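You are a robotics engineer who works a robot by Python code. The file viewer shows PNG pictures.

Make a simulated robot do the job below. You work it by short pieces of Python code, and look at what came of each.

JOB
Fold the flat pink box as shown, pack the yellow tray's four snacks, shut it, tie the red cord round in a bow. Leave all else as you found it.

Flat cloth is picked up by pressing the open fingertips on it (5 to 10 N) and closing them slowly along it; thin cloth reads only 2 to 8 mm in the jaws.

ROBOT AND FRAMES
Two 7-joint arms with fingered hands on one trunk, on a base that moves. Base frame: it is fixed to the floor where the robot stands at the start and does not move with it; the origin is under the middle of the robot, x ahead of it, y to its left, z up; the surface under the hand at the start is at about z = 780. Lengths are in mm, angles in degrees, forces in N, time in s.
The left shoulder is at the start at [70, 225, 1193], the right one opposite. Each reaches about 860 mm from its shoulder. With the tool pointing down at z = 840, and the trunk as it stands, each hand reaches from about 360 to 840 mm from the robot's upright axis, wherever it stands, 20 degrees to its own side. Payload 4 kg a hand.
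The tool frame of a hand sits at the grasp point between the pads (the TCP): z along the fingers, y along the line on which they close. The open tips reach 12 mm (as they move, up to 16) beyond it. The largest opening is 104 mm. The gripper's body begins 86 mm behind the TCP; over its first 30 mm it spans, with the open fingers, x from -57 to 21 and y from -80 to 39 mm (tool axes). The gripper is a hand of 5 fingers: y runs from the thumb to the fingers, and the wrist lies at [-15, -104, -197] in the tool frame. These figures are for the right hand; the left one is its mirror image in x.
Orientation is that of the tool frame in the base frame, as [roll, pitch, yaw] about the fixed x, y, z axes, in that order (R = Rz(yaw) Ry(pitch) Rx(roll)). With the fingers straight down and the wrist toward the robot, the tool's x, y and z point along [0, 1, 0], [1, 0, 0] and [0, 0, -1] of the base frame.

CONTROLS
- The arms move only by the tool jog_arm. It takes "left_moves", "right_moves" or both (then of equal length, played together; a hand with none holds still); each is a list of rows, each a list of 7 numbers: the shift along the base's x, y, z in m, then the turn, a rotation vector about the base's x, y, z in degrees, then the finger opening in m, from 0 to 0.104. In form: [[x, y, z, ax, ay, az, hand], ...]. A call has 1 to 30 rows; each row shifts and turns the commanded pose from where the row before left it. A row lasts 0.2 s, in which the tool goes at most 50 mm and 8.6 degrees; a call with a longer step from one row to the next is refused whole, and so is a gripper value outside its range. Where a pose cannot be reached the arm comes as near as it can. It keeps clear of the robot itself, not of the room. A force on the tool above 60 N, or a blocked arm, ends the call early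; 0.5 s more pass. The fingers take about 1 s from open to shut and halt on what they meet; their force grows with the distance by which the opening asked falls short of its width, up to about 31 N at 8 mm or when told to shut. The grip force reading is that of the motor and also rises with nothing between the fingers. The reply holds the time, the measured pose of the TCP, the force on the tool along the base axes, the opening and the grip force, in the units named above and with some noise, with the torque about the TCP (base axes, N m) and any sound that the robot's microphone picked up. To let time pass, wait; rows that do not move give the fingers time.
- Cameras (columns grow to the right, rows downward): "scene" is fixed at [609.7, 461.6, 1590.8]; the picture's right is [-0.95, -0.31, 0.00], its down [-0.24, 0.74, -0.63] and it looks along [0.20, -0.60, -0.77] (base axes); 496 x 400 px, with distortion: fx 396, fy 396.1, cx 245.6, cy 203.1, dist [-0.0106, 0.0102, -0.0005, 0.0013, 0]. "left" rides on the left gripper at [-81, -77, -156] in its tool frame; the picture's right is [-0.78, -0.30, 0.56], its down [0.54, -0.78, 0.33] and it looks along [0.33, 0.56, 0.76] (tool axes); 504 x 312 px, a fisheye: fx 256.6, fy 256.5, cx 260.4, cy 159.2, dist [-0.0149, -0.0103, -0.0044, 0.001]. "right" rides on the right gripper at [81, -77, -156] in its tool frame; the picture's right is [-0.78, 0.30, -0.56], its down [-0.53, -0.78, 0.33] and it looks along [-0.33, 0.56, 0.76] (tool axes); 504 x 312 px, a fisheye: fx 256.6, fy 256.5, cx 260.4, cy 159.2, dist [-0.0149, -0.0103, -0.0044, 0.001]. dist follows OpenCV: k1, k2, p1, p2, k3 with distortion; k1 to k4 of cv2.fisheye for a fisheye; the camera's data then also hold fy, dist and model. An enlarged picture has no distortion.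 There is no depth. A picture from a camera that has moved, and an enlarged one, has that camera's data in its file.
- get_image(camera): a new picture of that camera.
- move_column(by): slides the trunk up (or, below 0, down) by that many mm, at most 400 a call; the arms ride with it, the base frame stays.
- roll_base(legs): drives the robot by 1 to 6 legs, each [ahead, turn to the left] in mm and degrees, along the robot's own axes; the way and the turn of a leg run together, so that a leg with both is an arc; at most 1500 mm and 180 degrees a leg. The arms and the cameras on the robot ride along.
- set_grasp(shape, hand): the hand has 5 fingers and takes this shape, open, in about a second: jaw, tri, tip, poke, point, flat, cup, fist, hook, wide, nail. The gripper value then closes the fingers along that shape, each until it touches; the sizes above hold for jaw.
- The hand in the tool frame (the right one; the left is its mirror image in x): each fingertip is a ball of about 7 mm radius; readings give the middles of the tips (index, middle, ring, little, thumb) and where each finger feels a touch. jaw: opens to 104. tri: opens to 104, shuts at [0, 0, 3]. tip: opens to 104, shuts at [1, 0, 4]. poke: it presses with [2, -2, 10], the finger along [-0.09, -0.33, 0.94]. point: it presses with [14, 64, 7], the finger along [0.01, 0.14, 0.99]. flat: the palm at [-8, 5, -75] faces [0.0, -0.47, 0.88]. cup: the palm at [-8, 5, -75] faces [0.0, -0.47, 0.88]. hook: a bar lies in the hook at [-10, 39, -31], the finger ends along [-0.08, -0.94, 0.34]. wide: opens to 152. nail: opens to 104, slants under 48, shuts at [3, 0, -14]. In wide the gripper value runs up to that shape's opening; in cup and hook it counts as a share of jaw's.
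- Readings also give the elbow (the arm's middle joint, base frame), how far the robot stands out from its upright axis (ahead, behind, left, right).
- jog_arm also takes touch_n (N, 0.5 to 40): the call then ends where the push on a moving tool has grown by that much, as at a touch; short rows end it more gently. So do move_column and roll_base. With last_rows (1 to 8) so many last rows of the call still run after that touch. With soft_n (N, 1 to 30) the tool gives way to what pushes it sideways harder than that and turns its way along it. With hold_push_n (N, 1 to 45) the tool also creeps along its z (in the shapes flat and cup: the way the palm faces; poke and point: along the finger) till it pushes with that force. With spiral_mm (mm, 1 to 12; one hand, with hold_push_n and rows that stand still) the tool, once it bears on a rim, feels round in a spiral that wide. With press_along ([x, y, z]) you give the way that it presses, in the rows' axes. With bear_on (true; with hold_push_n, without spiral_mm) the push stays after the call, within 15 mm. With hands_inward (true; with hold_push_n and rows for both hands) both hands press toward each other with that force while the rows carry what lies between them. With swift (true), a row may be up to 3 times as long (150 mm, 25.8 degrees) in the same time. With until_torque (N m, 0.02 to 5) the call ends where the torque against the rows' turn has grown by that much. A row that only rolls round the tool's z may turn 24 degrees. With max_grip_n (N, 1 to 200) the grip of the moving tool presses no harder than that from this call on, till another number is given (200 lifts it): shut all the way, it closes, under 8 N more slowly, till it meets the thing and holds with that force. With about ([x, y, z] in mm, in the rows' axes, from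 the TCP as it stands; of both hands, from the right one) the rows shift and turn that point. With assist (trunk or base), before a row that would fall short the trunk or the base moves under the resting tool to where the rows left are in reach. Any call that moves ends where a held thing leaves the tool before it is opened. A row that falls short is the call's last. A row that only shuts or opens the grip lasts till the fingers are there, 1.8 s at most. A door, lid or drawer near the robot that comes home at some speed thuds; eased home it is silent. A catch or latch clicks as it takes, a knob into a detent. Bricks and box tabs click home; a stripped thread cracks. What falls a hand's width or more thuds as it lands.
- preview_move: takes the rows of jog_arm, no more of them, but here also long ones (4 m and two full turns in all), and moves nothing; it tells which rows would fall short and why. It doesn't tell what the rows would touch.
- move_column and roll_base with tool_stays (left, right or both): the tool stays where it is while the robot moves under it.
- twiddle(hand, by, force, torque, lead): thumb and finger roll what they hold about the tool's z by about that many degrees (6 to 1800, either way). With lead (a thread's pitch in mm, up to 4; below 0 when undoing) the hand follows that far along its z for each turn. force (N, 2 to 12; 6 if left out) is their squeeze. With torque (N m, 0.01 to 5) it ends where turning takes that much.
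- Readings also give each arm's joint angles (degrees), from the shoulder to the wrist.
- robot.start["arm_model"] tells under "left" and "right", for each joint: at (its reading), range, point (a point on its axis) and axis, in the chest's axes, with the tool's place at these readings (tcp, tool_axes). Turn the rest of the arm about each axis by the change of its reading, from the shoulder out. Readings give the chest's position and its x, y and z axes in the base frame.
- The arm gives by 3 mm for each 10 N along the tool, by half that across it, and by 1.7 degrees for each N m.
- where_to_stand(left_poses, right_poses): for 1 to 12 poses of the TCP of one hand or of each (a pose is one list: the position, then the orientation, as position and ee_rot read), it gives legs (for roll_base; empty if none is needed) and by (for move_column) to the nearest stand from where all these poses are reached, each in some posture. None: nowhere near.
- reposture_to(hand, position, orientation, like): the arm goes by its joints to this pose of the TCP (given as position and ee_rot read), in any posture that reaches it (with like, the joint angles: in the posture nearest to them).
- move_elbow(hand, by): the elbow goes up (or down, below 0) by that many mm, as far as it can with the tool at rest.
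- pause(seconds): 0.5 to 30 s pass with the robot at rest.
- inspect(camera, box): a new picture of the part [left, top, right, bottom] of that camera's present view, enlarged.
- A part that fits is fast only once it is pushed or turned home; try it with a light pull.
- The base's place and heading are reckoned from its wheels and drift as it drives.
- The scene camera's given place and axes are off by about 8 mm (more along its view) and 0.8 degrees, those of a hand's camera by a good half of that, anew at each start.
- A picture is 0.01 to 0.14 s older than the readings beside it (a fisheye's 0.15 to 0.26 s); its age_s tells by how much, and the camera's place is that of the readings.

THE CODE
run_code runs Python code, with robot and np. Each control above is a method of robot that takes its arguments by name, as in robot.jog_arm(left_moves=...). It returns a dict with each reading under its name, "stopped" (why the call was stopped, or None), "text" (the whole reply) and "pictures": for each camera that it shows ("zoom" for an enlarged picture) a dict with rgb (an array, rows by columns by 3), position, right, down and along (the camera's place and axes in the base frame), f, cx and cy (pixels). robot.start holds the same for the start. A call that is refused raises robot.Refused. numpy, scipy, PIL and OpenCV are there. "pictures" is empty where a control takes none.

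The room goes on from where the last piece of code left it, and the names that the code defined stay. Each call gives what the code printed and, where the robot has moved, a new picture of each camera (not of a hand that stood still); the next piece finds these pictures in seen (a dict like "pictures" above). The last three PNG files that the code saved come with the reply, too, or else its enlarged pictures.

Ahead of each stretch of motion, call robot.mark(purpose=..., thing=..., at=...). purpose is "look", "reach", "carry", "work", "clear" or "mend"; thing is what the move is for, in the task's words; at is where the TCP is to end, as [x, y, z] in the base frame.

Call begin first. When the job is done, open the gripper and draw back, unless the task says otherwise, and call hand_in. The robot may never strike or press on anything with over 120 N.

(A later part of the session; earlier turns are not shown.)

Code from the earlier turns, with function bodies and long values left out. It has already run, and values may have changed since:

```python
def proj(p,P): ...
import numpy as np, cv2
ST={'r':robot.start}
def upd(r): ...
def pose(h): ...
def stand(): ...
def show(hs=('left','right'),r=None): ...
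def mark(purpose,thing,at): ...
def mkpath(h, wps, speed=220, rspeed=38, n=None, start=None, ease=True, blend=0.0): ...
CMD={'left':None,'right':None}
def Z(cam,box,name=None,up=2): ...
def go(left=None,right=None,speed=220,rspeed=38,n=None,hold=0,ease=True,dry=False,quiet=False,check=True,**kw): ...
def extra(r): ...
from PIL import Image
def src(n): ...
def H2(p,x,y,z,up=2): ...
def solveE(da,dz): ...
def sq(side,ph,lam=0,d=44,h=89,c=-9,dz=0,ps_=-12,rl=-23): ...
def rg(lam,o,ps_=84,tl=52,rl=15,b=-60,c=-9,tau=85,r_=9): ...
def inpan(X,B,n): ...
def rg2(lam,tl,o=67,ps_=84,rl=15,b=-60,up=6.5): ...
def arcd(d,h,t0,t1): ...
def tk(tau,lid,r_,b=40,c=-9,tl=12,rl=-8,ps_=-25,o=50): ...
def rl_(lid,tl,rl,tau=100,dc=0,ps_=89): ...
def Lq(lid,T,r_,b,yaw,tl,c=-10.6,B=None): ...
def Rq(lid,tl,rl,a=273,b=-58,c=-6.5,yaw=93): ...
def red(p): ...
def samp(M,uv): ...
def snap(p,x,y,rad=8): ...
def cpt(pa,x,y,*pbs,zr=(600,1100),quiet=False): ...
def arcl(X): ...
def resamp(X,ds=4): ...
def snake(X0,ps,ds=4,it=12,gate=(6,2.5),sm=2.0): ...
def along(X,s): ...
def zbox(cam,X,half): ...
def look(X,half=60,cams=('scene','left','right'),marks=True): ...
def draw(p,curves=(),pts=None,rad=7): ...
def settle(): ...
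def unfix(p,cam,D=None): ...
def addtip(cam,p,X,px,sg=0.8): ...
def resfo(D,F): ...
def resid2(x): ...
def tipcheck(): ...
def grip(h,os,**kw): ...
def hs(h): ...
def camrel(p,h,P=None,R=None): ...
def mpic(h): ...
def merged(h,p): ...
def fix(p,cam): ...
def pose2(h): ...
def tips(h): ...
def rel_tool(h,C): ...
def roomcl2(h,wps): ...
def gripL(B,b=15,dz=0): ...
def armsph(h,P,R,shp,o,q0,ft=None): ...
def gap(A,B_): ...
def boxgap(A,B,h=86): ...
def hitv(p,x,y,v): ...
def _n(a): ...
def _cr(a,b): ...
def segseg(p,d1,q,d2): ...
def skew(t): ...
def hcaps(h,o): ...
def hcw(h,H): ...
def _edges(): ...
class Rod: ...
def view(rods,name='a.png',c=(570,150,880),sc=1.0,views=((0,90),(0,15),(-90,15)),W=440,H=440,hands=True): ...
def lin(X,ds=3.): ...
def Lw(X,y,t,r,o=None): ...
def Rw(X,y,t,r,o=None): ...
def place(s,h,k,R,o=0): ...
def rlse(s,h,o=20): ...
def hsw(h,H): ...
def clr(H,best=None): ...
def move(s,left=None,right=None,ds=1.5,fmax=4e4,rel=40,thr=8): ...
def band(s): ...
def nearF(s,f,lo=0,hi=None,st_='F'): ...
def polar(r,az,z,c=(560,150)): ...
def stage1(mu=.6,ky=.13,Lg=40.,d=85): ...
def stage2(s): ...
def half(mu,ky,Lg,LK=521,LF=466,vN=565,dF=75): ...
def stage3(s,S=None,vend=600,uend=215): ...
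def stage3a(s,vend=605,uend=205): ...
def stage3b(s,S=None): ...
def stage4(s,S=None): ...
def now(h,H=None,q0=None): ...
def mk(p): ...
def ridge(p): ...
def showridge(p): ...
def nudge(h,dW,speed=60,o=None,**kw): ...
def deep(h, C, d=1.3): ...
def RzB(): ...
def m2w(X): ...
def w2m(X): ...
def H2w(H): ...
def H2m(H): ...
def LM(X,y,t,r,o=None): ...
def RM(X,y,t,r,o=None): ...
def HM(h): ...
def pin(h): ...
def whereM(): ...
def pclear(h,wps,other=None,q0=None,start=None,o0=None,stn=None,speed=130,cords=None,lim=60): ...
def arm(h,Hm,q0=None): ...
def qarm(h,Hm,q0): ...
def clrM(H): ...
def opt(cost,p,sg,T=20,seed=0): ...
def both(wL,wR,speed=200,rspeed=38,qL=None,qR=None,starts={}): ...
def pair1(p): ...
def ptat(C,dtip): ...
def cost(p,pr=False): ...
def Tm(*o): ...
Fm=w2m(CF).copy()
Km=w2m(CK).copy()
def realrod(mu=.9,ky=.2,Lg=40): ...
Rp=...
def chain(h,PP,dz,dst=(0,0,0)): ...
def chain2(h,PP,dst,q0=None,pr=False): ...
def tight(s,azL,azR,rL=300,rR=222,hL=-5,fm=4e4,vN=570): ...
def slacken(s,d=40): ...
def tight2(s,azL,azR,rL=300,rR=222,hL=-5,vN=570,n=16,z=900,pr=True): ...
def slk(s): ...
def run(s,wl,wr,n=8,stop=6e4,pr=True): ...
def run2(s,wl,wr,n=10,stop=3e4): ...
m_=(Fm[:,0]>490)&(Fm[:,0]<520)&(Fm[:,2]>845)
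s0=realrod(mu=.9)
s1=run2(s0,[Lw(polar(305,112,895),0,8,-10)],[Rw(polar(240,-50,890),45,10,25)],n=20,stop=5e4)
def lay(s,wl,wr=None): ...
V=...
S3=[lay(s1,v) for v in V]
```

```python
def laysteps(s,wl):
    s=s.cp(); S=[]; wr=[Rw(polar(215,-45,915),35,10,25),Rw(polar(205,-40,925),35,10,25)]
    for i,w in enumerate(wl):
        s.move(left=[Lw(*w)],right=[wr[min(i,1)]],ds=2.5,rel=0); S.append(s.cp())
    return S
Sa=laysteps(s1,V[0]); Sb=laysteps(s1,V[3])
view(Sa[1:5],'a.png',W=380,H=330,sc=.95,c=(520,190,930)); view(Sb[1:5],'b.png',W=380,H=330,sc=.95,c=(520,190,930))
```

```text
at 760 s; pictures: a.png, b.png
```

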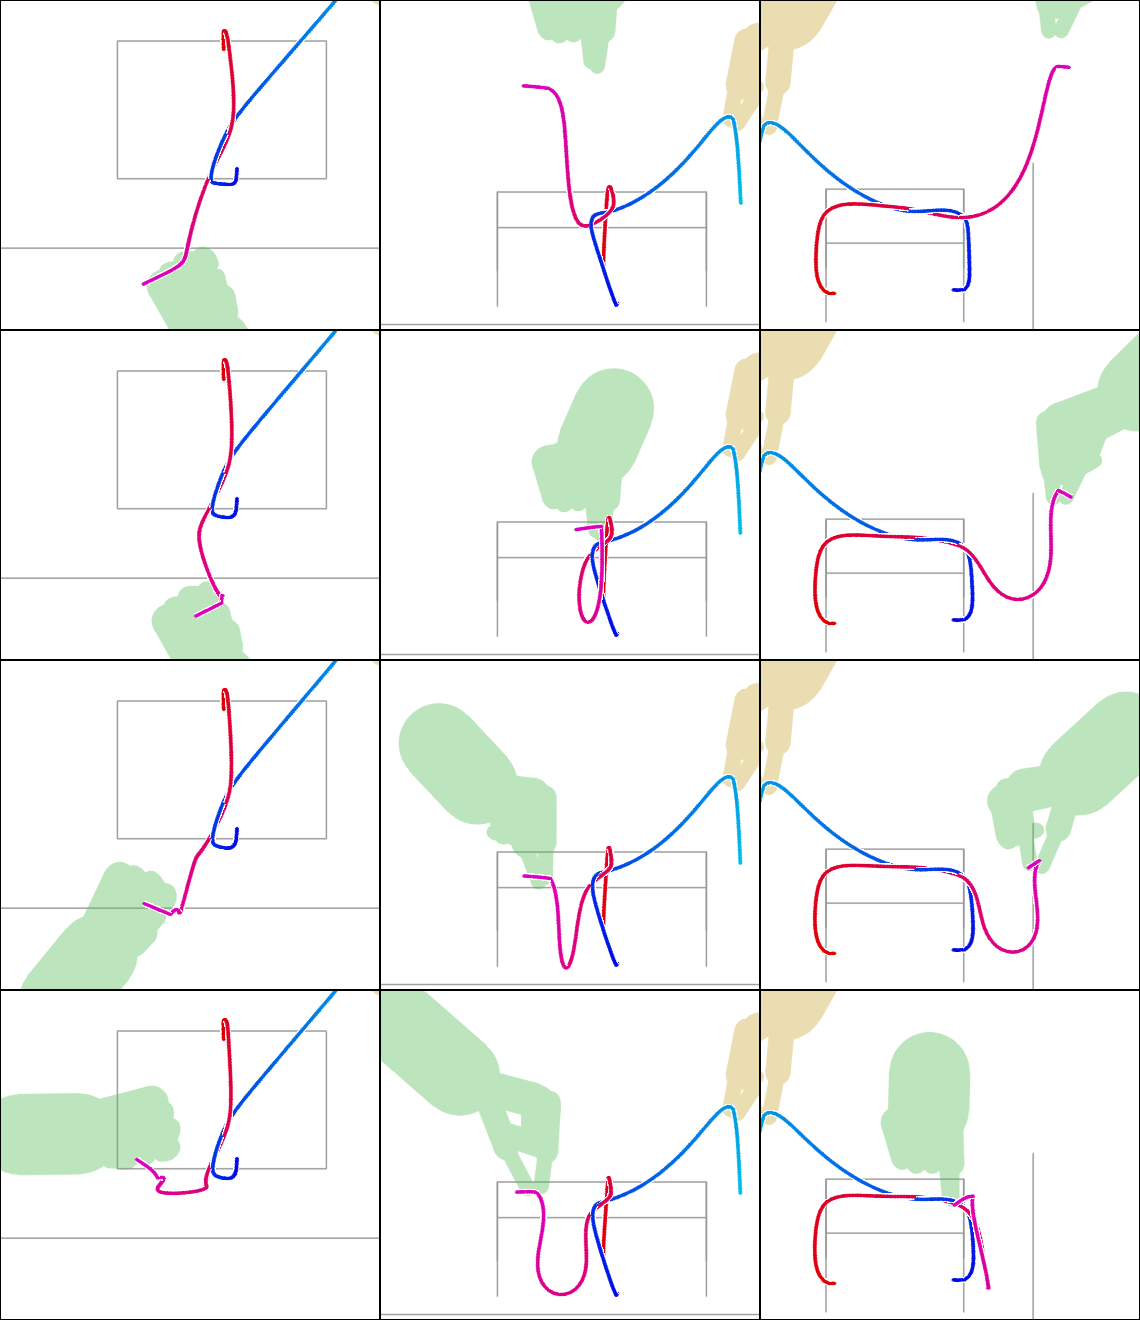

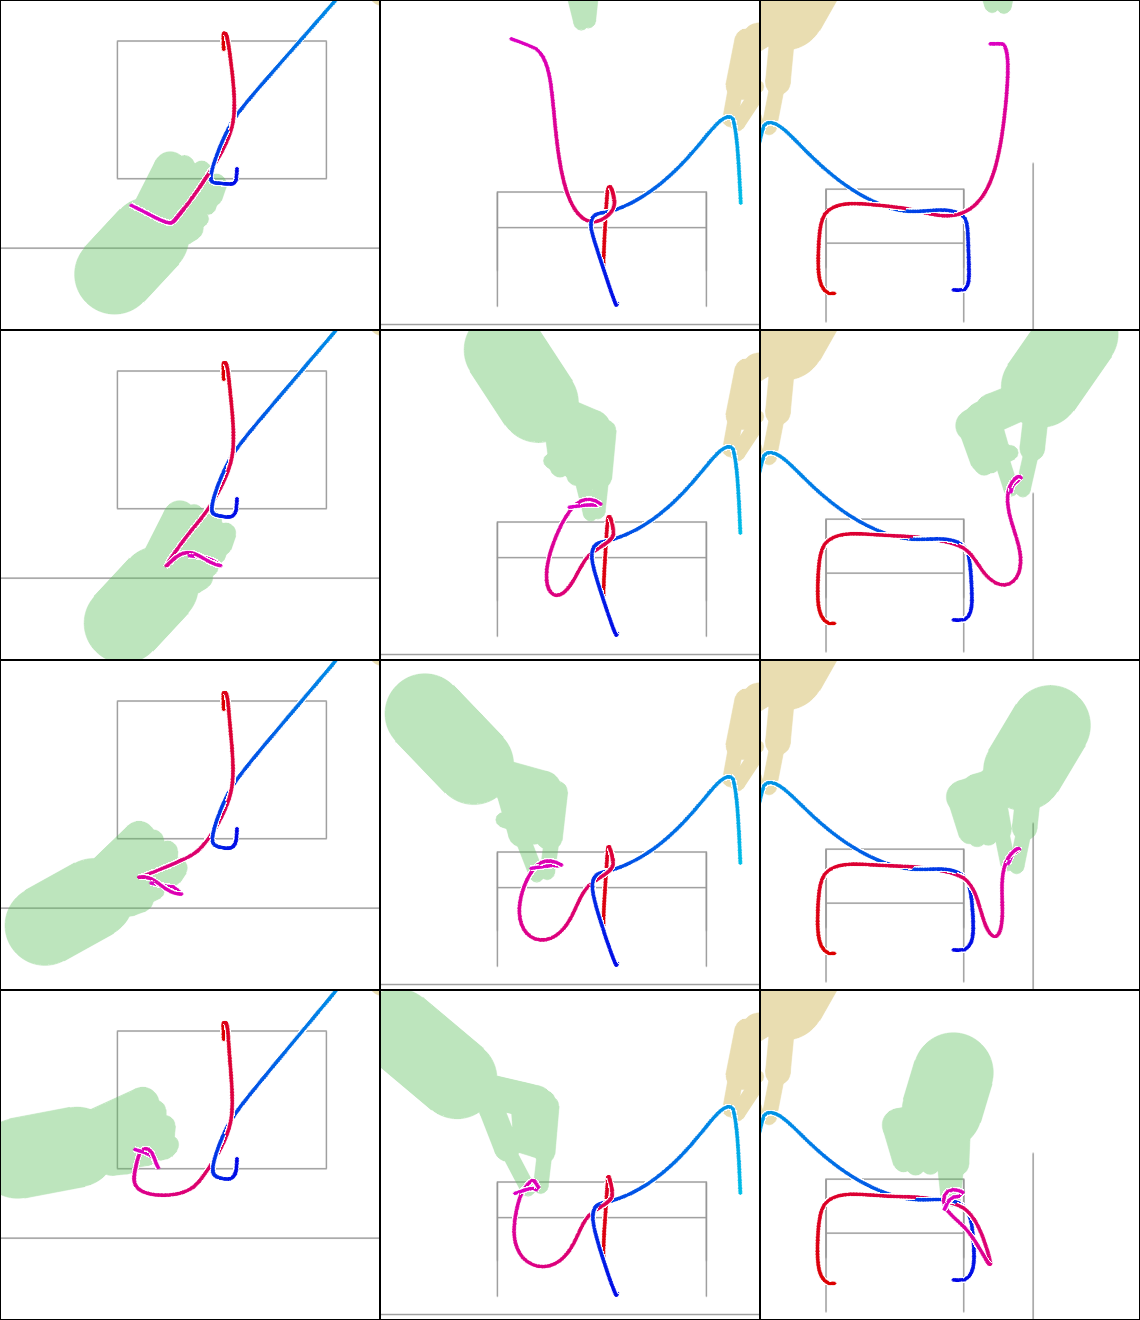

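```python
def lay(s,wl,wr=None,ds=1.5):
    s=s.cp(); s.move(left=[Lw(*w) for w in wl],right=wr or [Rw(polar(215,-45,915),35,10,25),Rw(polar(205,-40,925),35,10,25),Rw(polar(195,-40,940),35,10,20)],ds=ds,rel=30)
    K_=s.x[s.nF+30:]; ov=K_[K_[:,0]<503]
    print(slk(s),'loop u',ov[:,1].min().round(),ov[:,1].max().round(),'v',ov[:,0].min().round(),'z',ov[:,2].min().round()) if len(ov) else print('none'); return s
V=[[((400,290,1010),15,10,-10),((410,165,1070),25,10,-10),((405,160,920),25,10,-10),((430,220,895),-30,10,-10),((520,228,895),-80,10,-10),((605,205,882),-100,10,-25)],
   [((450,320,1010),0,0,-10),((460,175,1080),0,0,-10),((440,165,930),0,0,-10),((450,220,895),-30,5,-10),((520,228,895),-55,10,-10),((600,210,882),-65,10,-25)],
   [((450,320,960),0,0,-10),((450,160,1000),0,0,-10),((450,160,920),0,0,-10),((460,220,895),-30,5,-10),((520,228,895),-40,10,-10),((595,215,882),-40,10,-25)],
   [((460,320,1000),-20,0,-10),((470,160,1050),-30,0,-10),((450,160,930),-30,0,-10),((455,220,895),-50,5,-10),((520,228,895),-70,10,-10),((600,215,882),-80,10,-25)]]
S3=[lay(s1,v) for v in V]
view(S3,W=400,H=300,sc=1.1,c=(560,170,860))
```

```text
(12, 9, [530, 158, 873]) loop u 171.0 230.0 v 472.0 z 841.0
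(12, 11, [532, 157, 873]) loop u 170.0 229.0 v 472.0 z 838.0
(15, 14, [543, 152, 871]) loop u 176.0 235.0 v 474.0 z 841.0
(13, 11, [533, 156, 873]) loop u 171.0 234.0 v 473.0 z 839.0
at 760 s; pictures: a.png
```

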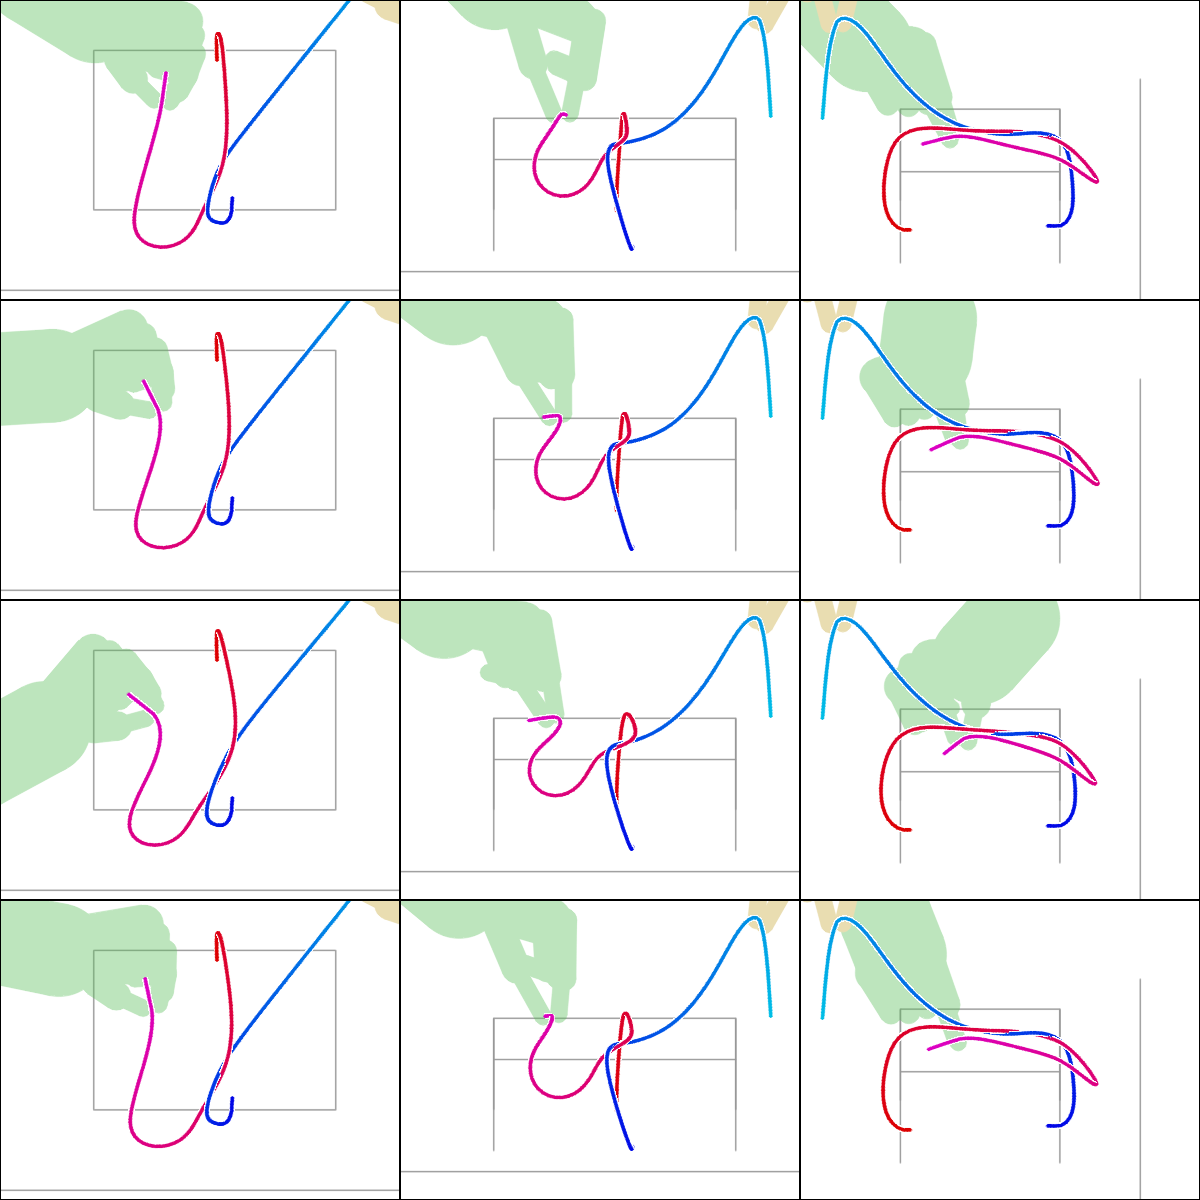

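```python
def LPf(hf=-75):
    return {'t1':[LM(polar(305,110,895,(570,150)),-8,5,-10,0)],
 'loop1':[LM((460,320,1000),-15,0,-10,0),LM((465,165,1035),-20,0,-10,0)],
 'loop2':[LM((450,160,930),-25,0,-10,0),LM((455,220,895),-45,5,-10,0)],
 'loop3':[LM((520,228,895),hf+8,10,-10,0),LM((595,215,882),hf,10,-25,0)],
 'shr':[LM((640,215,890),hf,10,-20,0),LM((680,245,910),hf+15,12,-15,0)],
 'ndl':[LM((510,260,900),-20,10,-30,0),LM((505,190,885),0,10,-45,0)]}
Rp['t1']=[RM(polar(240,-50,892,(570,150)),45,10,25,0)]
for d in ((0,0,0,0),(0,0,0,70),(-50,-40,5,0),(-50,-40,5,60),(-40,-60,12,60)):
    print(d); chain2('left',LPf(),d,pr=True); print('  R',chain2('right',Rp,d))
```

```text
(0, 0, 0, 0)
   t1 {'door': (52, 'upper'), 'joint': (9, 'q4/4')} [-21.  46.  15. 138.  48. -69.  22.] [-22. 489. 978.]
   loop1 {'door': (31, 'upper'), 'joint': (6, 'q6/4'), 'reach': (-15, '')} [  52.   18.  -45.  137.   44. -113.   61.] [ 329.  427. 1011.]
   loop2 {'door': (12, 'upper'), 'joint': (23, 'q4/4')} [ 30.  48. -50. 135.  48. -65.  27.] [164. 531. 999.]
   loop3 {'door': (12, 'upper'), 'joint': (64, 'q4/4')} [ 50.  30. -51.  78. 100. -74. -35.] [ 287.  478. 1015.]
   shr {} [ 54.  32. -49.  76.  92. -63. -29.] [ 291.  490. 1034.]
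   ndl {'door': (-14, 'upper'), 'joint': (47, 'q4/4')} [  2.  34. -36. 132.  11. -51.  75.] [ 79. 448. 916.]
  R {'joint': 10, 'trunk': 23}
(0, 0, 0, 70)
   t1 {'door': (54, 'upper'), 'joint': (42, 'q4/4')} [-26.  47.   6. 131.  40. -55.  22.] [ -39.  485. 1055.]
   loop1 {'door': (36, 'upper'), 'joint': (6, 'q4/4'), 'reach': (-7, '')} [  31.   13.  -41.  137.   24. -110.   43.] [257. 379. 993.]
   loop2 {'door': (47, 'upper'), 'joint': (32, 'q4/4')} [ 14.  41. -42. 128.  41. -62.  14.] [ 119.  490. 1016.]
   loop3 {'door': (36, 'upper')} [ 43.  24. -46.  70.  94. -74. -44.] [ 280.  449. 1049.]
   shr {} [ 46.  27. -43.  70.  87. -62. -38.] [ 284.  463. 1065.]
   ndl {'door': (27, 'upper'), 'joint': (86, 'q4/4')} [-11.  21. -25. 122.  16. -41.  52.] [ 32. 369. 956.]
  R {'joint': 49, 'trunk': 23}
(-50, -40, 5, 0)
   t1 {'door': (86, 'upper'), 'joint': (67, 'q4/4')} [  3.  44.  -1. 123.  50. -73.  16.] [-17. 458. 959.]
   loop1 {'door': (76, 'upper'), 'joint': (25, 'q6/4')} [  50.   13.  -39.  124.   41. -109.   44.] [251. 379. 996.]
   loop2 {'joint': (52, 'q6/4')} [ 30.  34. -39. 120.  55. -73.   7.] [113. 448. 958.]
   loop3 {} [ 57.  12. -41.  49.  91. -86. -49.] [ 276.  382. 1030.]
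   shr {} [ 62.  13. -40.  46.  86. -73. -47.] [ 284.  392. 1055.]
   ndl {'door': (77, 'upper')} [  9.  24. -29. 120.  27. -52.  55.] [ 49. 371. 895.]
  R {'joint': 33, 'trunk': 81}
(-50, -40, 5, 60)
   t1 {'door': (89, 'upper')} [ -1.  44.  -6. 118.  46. -62.  14.] [ -35.  449. 1015.]
   loop1 {'door': (81, 'upper'), 'joint': (52, 'q6/4')} [  39.   14.  -40.  124.   33. -102.   39.] [ 210.  371. 1014.]
   loop2 {'joint': (81, 'q4/4')} [ 24.  34. -41. 115.  52. -65.   2.] [  90.  439. 1004.]
   loop3 {} [ 56.   9. -43.  39.  91. -83. -58.] [ 280.  366. 1082.]
   shr {'joint': (39, 'q4/4')} [ 60.  11. -41.  37.  88. -69. -56.] [ 287.  378. 1104.]
   ndl {'door': (83, 'upper')} [  4.  21. -29. 112.  27. -43.  47.] [ 29. 349. 945.]
  R {'trunk': 81, 'joint': 69}
(-40, -60, 12, 60)
   t1 {} [  9.  40. -14. 112.  48. -64.   8.] [ -32.  422. 1006.]
   loop1 {'joint': (60, 'q6/4')} [  41.   11.  -42.  121.   35. -100.   34.] [ 191.  354. 1017.]
   loop2 {'joint': (88, 'q6/4')} [ 28.  29. -44. 110.  55. -67.  -4.] [ 78. 408. 999.]
   loop3 {'joint': (47, 'q4/4')} [ 65.  -4. -44.  14.  91. -85. -72.] [ 300.  314. 1130.]
   shr {'reach': (-15, ''), 'joint': (32, 'q4/4')} [ 70.  -3. -42.  10.  92. -70. -71.] [ 306.  324. 1156.]
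   ndl {} [ 10.  21. -35. 108.  33. -42.  44.] [ 26. 338. 951.]
  R {'joint': 54, 'trunk': 78}
at 760 s; pictures: none, as the robot has not moved
```

```python
src('fix'); src('stand'); src('pose2')
for a_,t_,dz in ((-60,0,50),(-65,6,40),(-70,10,30),(-80,6,20),(-60,6,70)):
    hm=np.radians(15.5+t_/2); d=(a_*np.cos(hm),a_*np.sin(hm),t_,dz)
    print(a_,t_,dz); chain2('left',LPf(),d,pr=True); print('  R',chain2('right',Rp,d))
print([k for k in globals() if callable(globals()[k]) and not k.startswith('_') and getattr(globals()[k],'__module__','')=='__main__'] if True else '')
```

```text
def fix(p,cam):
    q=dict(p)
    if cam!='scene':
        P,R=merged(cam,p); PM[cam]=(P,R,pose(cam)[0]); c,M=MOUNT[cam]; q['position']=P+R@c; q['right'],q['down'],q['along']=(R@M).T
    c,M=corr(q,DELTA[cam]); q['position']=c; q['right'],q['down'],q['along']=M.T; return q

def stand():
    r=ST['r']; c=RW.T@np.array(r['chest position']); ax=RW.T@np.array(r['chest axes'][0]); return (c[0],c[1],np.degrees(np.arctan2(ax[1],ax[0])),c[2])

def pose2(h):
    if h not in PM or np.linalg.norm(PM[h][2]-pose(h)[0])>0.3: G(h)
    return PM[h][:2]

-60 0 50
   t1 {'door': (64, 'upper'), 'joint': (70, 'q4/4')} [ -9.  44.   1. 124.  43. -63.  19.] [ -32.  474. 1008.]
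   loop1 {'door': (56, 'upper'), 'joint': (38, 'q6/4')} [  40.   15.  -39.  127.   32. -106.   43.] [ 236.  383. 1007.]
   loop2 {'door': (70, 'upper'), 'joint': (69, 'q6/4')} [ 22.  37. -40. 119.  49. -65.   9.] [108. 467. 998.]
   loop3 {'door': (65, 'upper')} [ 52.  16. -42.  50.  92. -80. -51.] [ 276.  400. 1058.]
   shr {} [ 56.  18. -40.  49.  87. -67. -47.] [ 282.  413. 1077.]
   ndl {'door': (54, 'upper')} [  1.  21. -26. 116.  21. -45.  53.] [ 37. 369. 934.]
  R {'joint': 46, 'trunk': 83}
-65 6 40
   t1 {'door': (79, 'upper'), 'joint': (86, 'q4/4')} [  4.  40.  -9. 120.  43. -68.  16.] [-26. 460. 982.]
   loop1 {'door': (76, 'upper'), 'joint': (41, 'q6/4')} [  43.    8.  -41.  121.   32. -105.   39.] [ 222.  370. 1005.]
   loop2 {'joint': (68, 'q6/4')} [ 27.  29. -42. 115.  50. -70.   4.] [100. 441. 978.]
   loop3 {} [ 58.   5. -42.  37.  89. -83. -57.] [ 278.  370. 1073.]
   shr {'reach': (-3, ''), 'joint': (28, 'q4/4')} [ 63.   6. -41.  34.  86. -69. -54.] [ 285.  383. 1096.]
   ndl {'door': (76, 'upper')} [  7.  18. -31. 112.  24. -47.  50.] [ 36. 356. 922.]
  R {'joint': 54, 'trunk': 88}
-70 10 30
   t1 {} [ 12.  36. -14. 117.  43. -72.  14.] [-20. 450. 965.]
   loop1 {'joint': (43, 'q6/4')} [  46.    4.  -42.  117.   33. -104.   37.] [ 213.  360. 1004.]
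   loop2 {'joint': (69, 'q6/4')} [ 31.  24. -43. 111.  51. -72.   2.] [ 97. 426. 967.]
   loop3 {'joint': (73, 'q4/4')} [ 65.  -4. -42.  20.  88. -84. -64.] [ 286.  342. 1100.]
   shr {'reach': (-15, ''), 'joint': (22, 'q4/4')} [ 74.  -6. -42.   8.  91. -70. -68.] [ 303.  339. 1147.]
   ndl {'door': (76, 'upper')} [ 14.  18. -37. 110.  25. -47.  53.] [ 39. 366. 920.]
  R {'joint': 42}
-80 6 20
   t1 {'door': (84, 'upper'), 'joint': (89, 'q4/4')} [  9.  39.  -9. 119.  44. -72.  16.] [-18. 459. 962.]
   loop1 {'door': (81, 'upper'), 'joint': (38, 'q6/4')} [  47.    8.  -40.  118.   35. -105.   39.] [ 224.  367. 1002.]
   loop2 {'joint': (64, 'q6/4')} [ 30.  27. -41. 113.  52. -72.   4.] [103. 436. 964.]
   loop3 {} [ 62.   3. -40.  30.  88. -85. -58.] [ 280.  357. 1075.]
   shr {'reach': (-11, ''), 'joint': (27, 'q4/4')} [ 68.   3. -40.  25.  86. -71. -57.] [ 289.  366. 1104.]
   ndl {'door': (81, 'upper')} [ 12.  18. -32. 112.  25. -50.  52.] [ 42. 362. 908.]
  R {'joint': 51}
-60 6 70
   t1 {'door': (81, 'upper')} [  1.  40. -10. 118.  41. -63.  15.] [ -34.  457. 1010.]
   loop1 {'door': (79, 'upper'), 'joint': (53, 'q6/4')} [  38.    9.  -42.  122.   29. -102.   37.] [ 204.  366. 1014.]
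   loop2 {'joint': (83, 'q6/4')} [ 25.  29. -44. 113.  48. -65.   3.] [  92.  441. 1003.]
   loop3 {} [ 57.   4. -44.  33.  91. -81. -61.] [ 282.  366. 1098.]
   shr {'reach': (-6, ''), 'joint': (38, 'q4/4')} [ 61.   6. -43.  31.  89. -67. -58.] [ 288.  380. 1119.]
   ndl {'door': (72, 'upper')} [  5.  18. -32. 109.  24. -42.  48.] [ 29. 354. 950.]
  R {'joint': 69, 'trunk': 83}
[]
at 760 s; pictures: none, as the robot has not moved
```

```python
Xc=m2w(np.array([580,157,867]))
pre={c:Z(c,zbox(c,Xc,120)) for c in('left','right')}
mark('work','red cord',pose('left')[0])
r=upd(robot.roll_base(legs=[[-60,0]],tool_stays='both')); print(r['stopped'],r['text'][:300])
r=upd(robot.move_column(by=50,tool_stays='both')); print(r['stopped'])
CMD['left']=CMD['right']=None
settle(); whereM(); show(('left','right')); print(stand())
post={c:Z(c,zbox(c,Xc,120),n) for c,n in(('left','b.png'),('right','c.png'))}
src('fitbox'); src('overlay'); src('corr')
```

```text
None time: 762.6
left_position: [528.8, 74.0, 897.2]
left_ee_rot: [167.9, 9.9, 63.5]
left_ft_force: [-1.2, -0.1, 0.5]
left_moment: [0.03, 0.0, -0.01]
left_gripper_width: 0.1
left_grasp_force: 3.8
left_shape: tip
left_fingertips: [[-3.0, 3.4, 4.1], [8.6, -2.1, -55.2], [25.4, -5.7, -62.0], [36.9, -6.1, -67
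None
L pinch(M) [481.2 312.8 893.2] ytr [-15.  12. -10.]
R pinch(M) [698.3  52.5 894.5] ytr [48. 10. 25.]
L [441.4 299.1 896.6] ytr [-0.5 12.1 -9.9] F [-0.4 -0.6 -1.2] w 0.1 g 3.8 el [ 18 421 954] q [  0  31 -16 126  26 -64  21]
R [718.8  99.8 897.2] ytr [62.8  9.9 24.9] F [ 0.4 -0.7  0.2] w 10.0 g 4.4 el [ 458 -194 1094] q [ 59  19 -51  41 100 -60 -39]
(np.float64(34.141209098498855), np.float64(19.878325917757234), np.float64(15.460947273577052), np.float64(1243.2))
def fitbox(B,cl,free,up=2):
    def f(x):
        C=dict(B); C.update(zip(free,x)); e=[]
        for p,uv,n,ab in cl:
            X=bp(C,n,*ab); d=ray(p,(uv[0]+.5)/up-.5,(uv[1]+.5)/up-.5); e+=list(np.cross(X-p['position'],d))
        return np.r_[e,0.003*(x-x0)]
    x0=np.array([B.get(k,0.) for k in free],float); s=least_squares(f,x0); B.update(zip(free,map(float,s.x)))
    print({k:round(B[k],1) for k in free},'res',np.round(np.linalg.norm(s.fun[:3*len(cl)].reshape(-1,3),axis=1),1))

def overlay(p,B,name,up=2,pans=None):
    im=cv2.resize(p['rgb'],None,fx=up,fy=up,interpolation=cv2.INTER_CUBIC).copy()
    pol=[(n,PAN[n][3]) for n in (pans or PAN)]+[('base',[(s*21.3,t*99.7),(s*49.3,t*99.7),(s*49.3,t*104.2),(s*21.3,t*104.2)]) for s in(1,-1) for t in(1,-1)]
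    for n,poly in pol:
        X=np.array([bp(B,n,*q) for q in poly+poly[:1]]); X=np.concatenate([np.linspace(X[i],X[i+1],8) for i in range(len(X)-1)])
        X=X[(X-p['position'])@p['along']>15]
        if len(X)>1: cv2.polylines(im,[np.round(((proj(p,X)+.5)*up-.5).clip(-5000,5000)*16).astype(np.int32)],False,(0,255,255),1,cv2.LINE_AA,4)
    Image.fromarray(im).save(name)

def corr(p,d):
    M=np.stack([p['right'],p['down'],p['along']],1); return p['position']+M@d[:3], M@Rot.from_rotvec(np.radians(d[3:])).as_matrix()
at 764 s; pictures: scene, b.png, c.png
```

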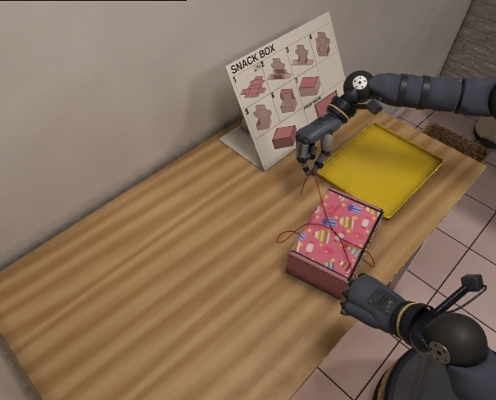

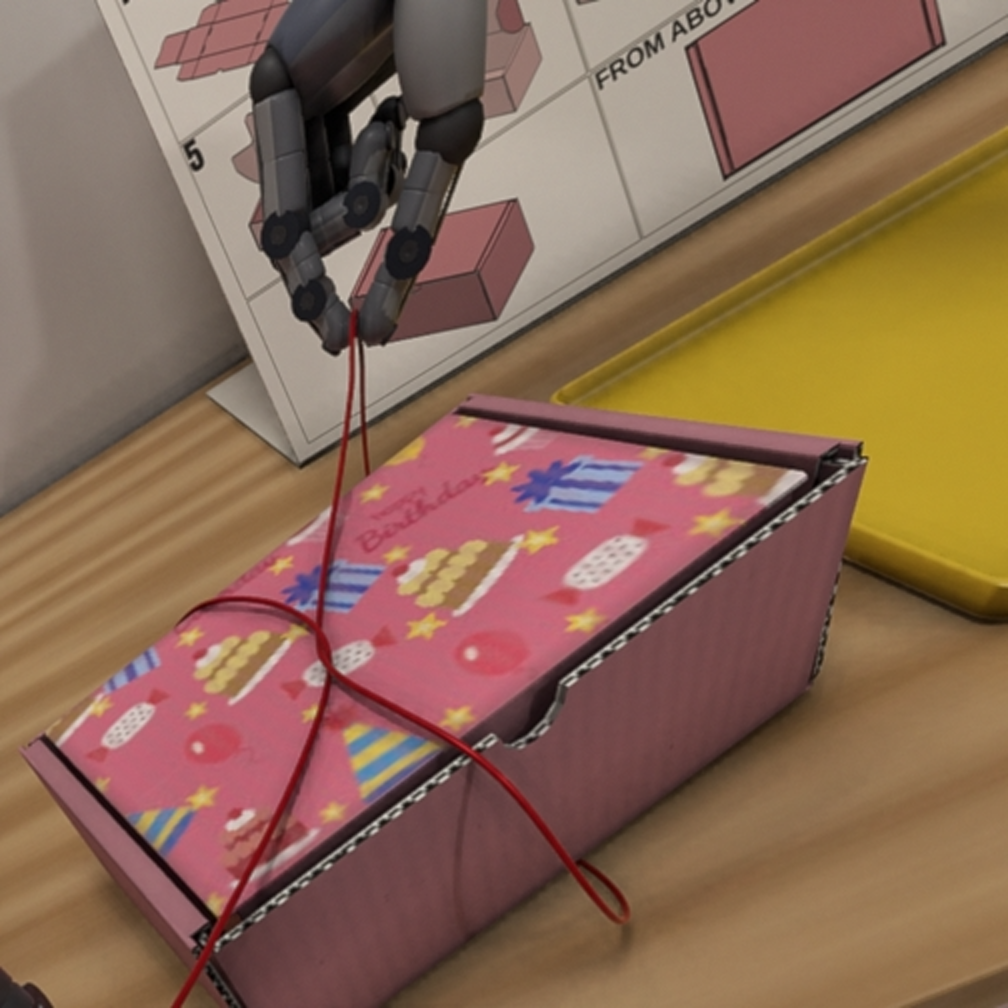

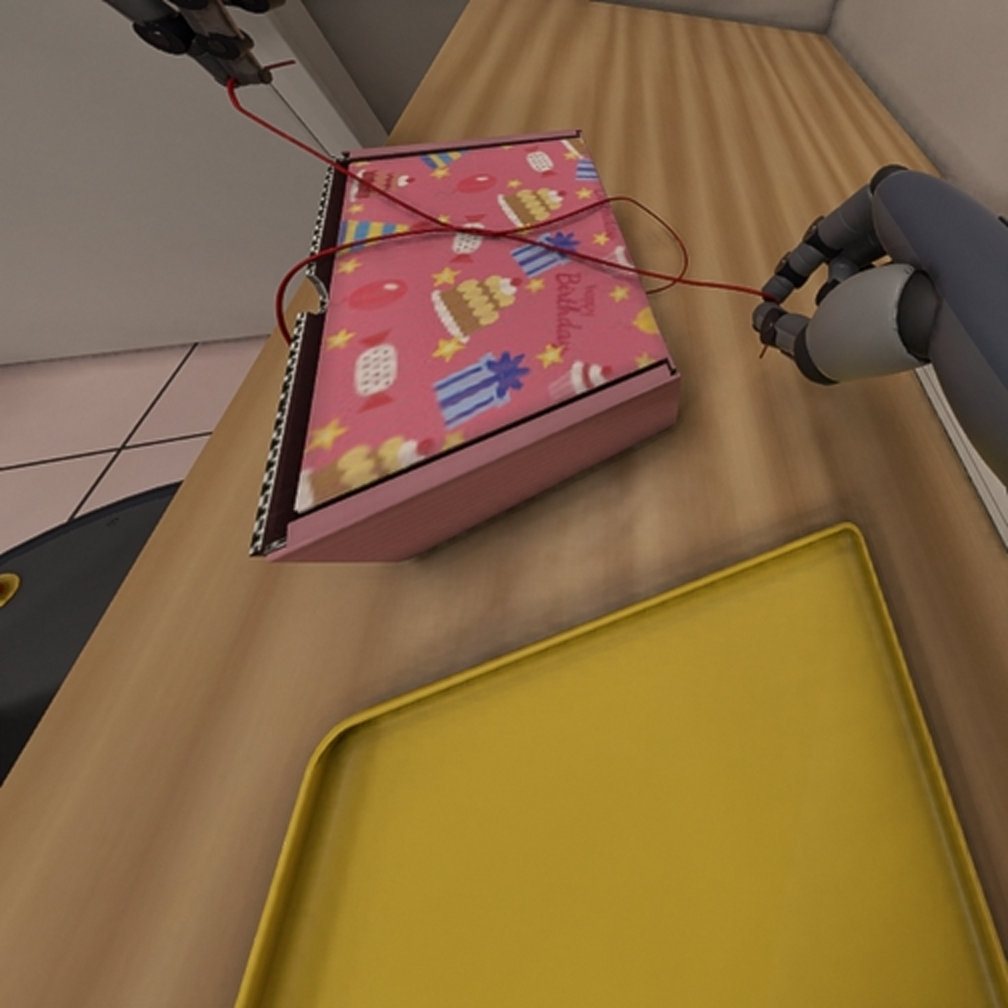

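```python
def ortho(p,z=866.5,sc=2,v=(520,648),u=(60,255)):
    vv,uu=np.meshgrid(np.arange(v[1],v[0],-1/sc),np.arange(u[1],u[0],-1/sc),indexing='ij'); X=m2w(np.c_[vv.ravel(),uu.ravel(),0*vv.ravel()+z]); uv=proj(p,X).astype(np.float32)
    return cv2.remap(p['rgb'],uv[:,0].reshape(vv.shape),uv[:,1].reshape(vv.shape),cv2.INTER_CUBIC)
def oshift(A,B_,sc=2):
    g=lambda I:(lambda x:x-cv2.GaussianBlur(x,(0,0),12))(cv2.GaussianBlur(I[:,:,1].astype(np.float32),(0,0),1.5)); a,b=g(A),g(B_); m=24
    r=cv2.matchTemplate(a,b[m:-m,m:-m],cv2.TM_CCOEFF_NORMED); y,x=np.unravel_index(r.argmax(),r.shape); f=lambda l,c,r_:.5*(l-r_)/(l-2*c+r_)
    return np.round([-(y+f(*r[y-1:y+2,x])-m)/sc,-(x+f(*r[y,x-1:x+2])-m)/sc],1),round(float(r.max()),2)
sc_=Z('scene',zbox('scene',Xc,130)); O=ortho(sc_)
for c in('left','right'): print(c,'pre',oshift(O,ortho(pre[c])),'post',oshift(O,ortho(post[c])))
Image.fromarray(np.hstack([O,ortho(post['left']),ortho(post['right'])])).save('a.png')
```

```text
left pre (array([-2.4, -0.5]), 0.9) post (array([ 0.2, -0.9]), 0.9)
right pre (array([-0.5, -0.9]), 0.81) post (array([ 0.6, -1.3]), 0.79)
at 764 s; pictures: a.png
```

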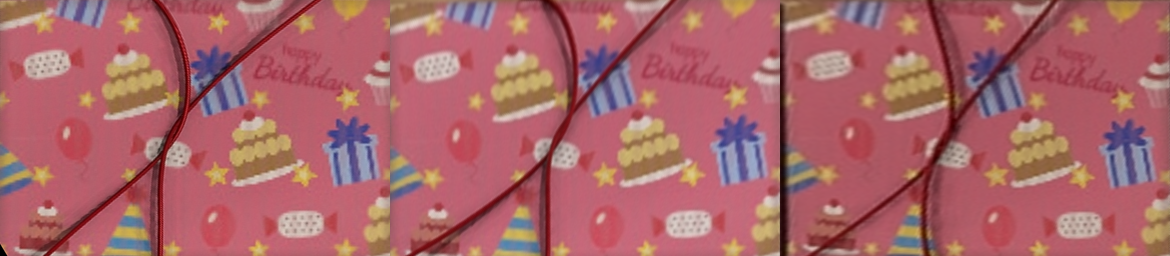

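```python
LID0=O.copy(); cN=(570,150)
wL=[LM(polar(235,114,895,cN),-10,10,-10,0),LM(polar(268,113,895,cN),-8,8,-10,0)]
wR=[RM(polar(190,-47,893,cN),46,10,25,0),RM(polar(208,-50,892,cN),45,10,25,0)]
print(pclear('left',wL),pclear('right',wR))
F0L=np.array(ST['r']['left_ft_force']); 
mark('work','red cord',wL[-1][0])
r=go(wL,wR,speed=55,rspeed=25); settle(); extra(ST['r']); whereM()
ps=look(m2w(np.array([575,160,850])),140,marks=False)
```

```text
({}, array([ -7.,  39.,  -4., 127.,  34., -64.,  23.]), array([-26., 451., 986.])) ({'sheet': (51, 'little'), 'box': (47, 'thumb')}, array([ 59.,  23., -49.,  37., 102., -62., -44.]), array([ 456., -218., 1098.]))
L [403.9 374.8 898.6] ytr [  6.9   7.9 -10.1] F [-0.2  0.2  0.5] w 0.1 g 3.8 el [-24 453 984] q [ -7  39  -4 127  34 -64  23]
R [738.7  41.3 895.5] ytr [59.7 10.  24.8] F [ 0.1  0.2 -0.2] w 10.0 g 4.5 el [ 454 -220 1093] q [ 59  24 -48  38 101 -62 -43]
  >>  Lmean [0.06 0.05 0.28] | Rmean [-0.39 -0.04 -0.1 ]
L pinch(M) [465.3 395.6 894.9] ytr [ -8.   8. -10.]
R pinch(M) [703.9 -11.1 892.5] ytr [45. 10. 25.]
at 767 s; pictures: scene, right, left, a.png, b.png, c.png
```

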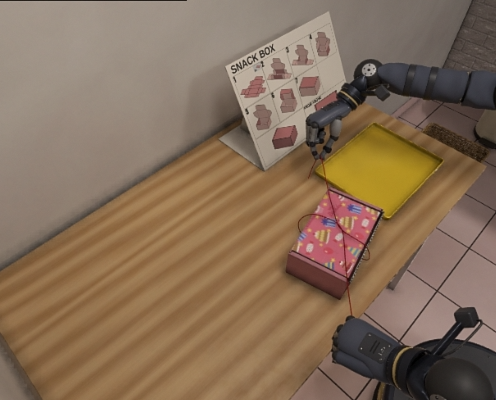

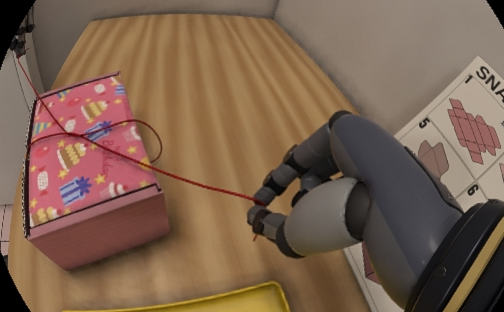

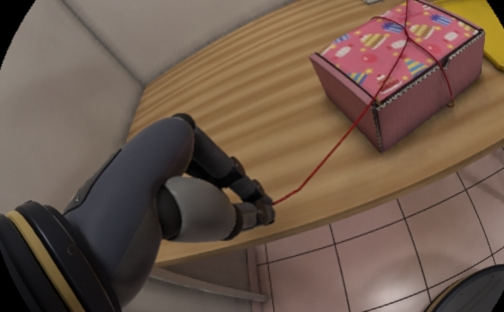

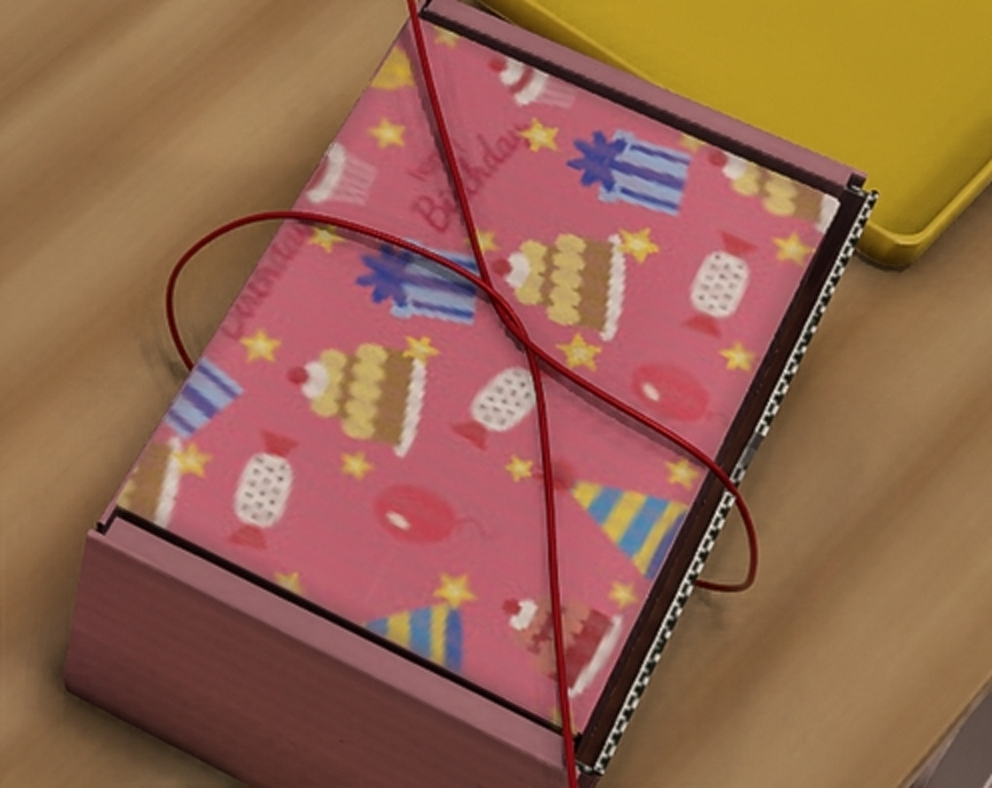

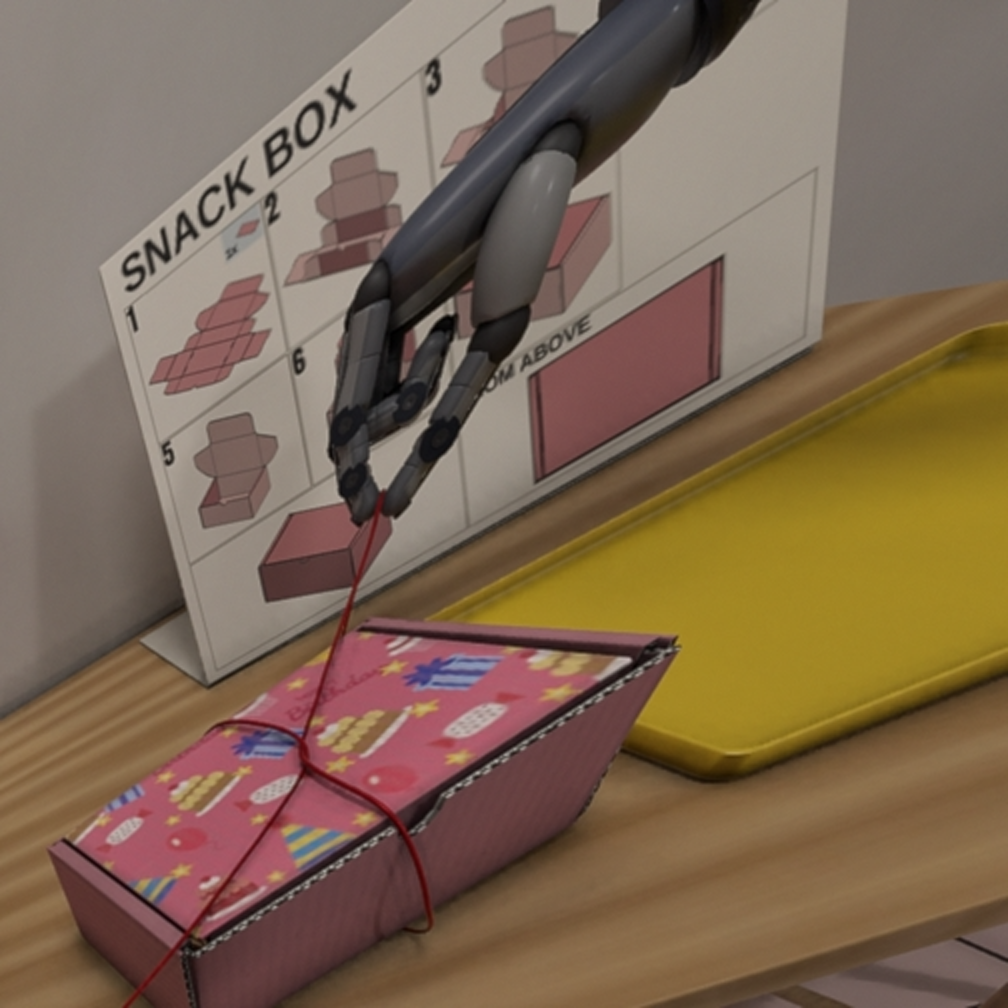

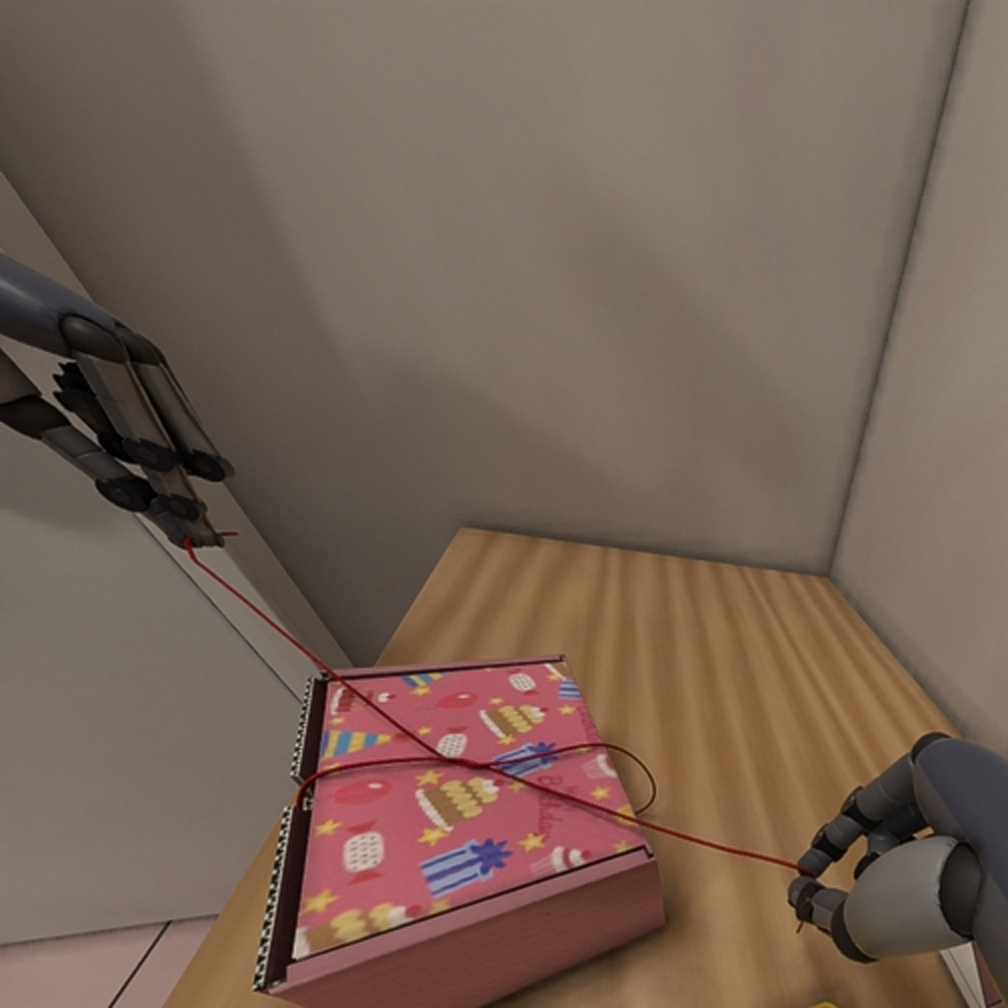

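```python
print(w2m(H2(ps[0],512,320,872)))
wL=[LM(polar(296,115,894,cN),-6,8,-10,0)]; wR=[RM(polar(222,-51,891,cN),45,10,25,0)]
mark('work','red cord',wL[-1][0])
r=go(wL,wR,speed=22,rspeed=25,touch_n=2.0); settle(); extra(ST['r']); whereM()
ps=look(m2w(np.array([575,160,850])),120,marks=False)
```

```text
[580.20893593 150.35545645 872.        ]
L [379.1 390.4 899.7] ytr [  8.8   7.9 -10.3] F [-0.1 -0.3 -0.1] w 0.1 g 4.5 el [-54 453 996] q [-14  41   2 130  36 -62  23]
R [748.1  32.5 893.2] ytr [59.8 10.  24.9] F [-0.2  0.2  0.1] w 10.0 g 4.5 el [ 461 -208 1104] q [ 61  22 -47  32 101 -64 -47]
  >>  Lmean [0.09 0.43 0.05] | Rmean [0.06 0.02 0.08]
L pinch(M) [445.  417.2 895.6] ytr [ -6.   8. -10.]
R pinch(M) [709.2 -21.  891.3] ytr [45. 10. 25.]
at 770 s; pictures: scene, right, left, a.png, b.png, c.png
```

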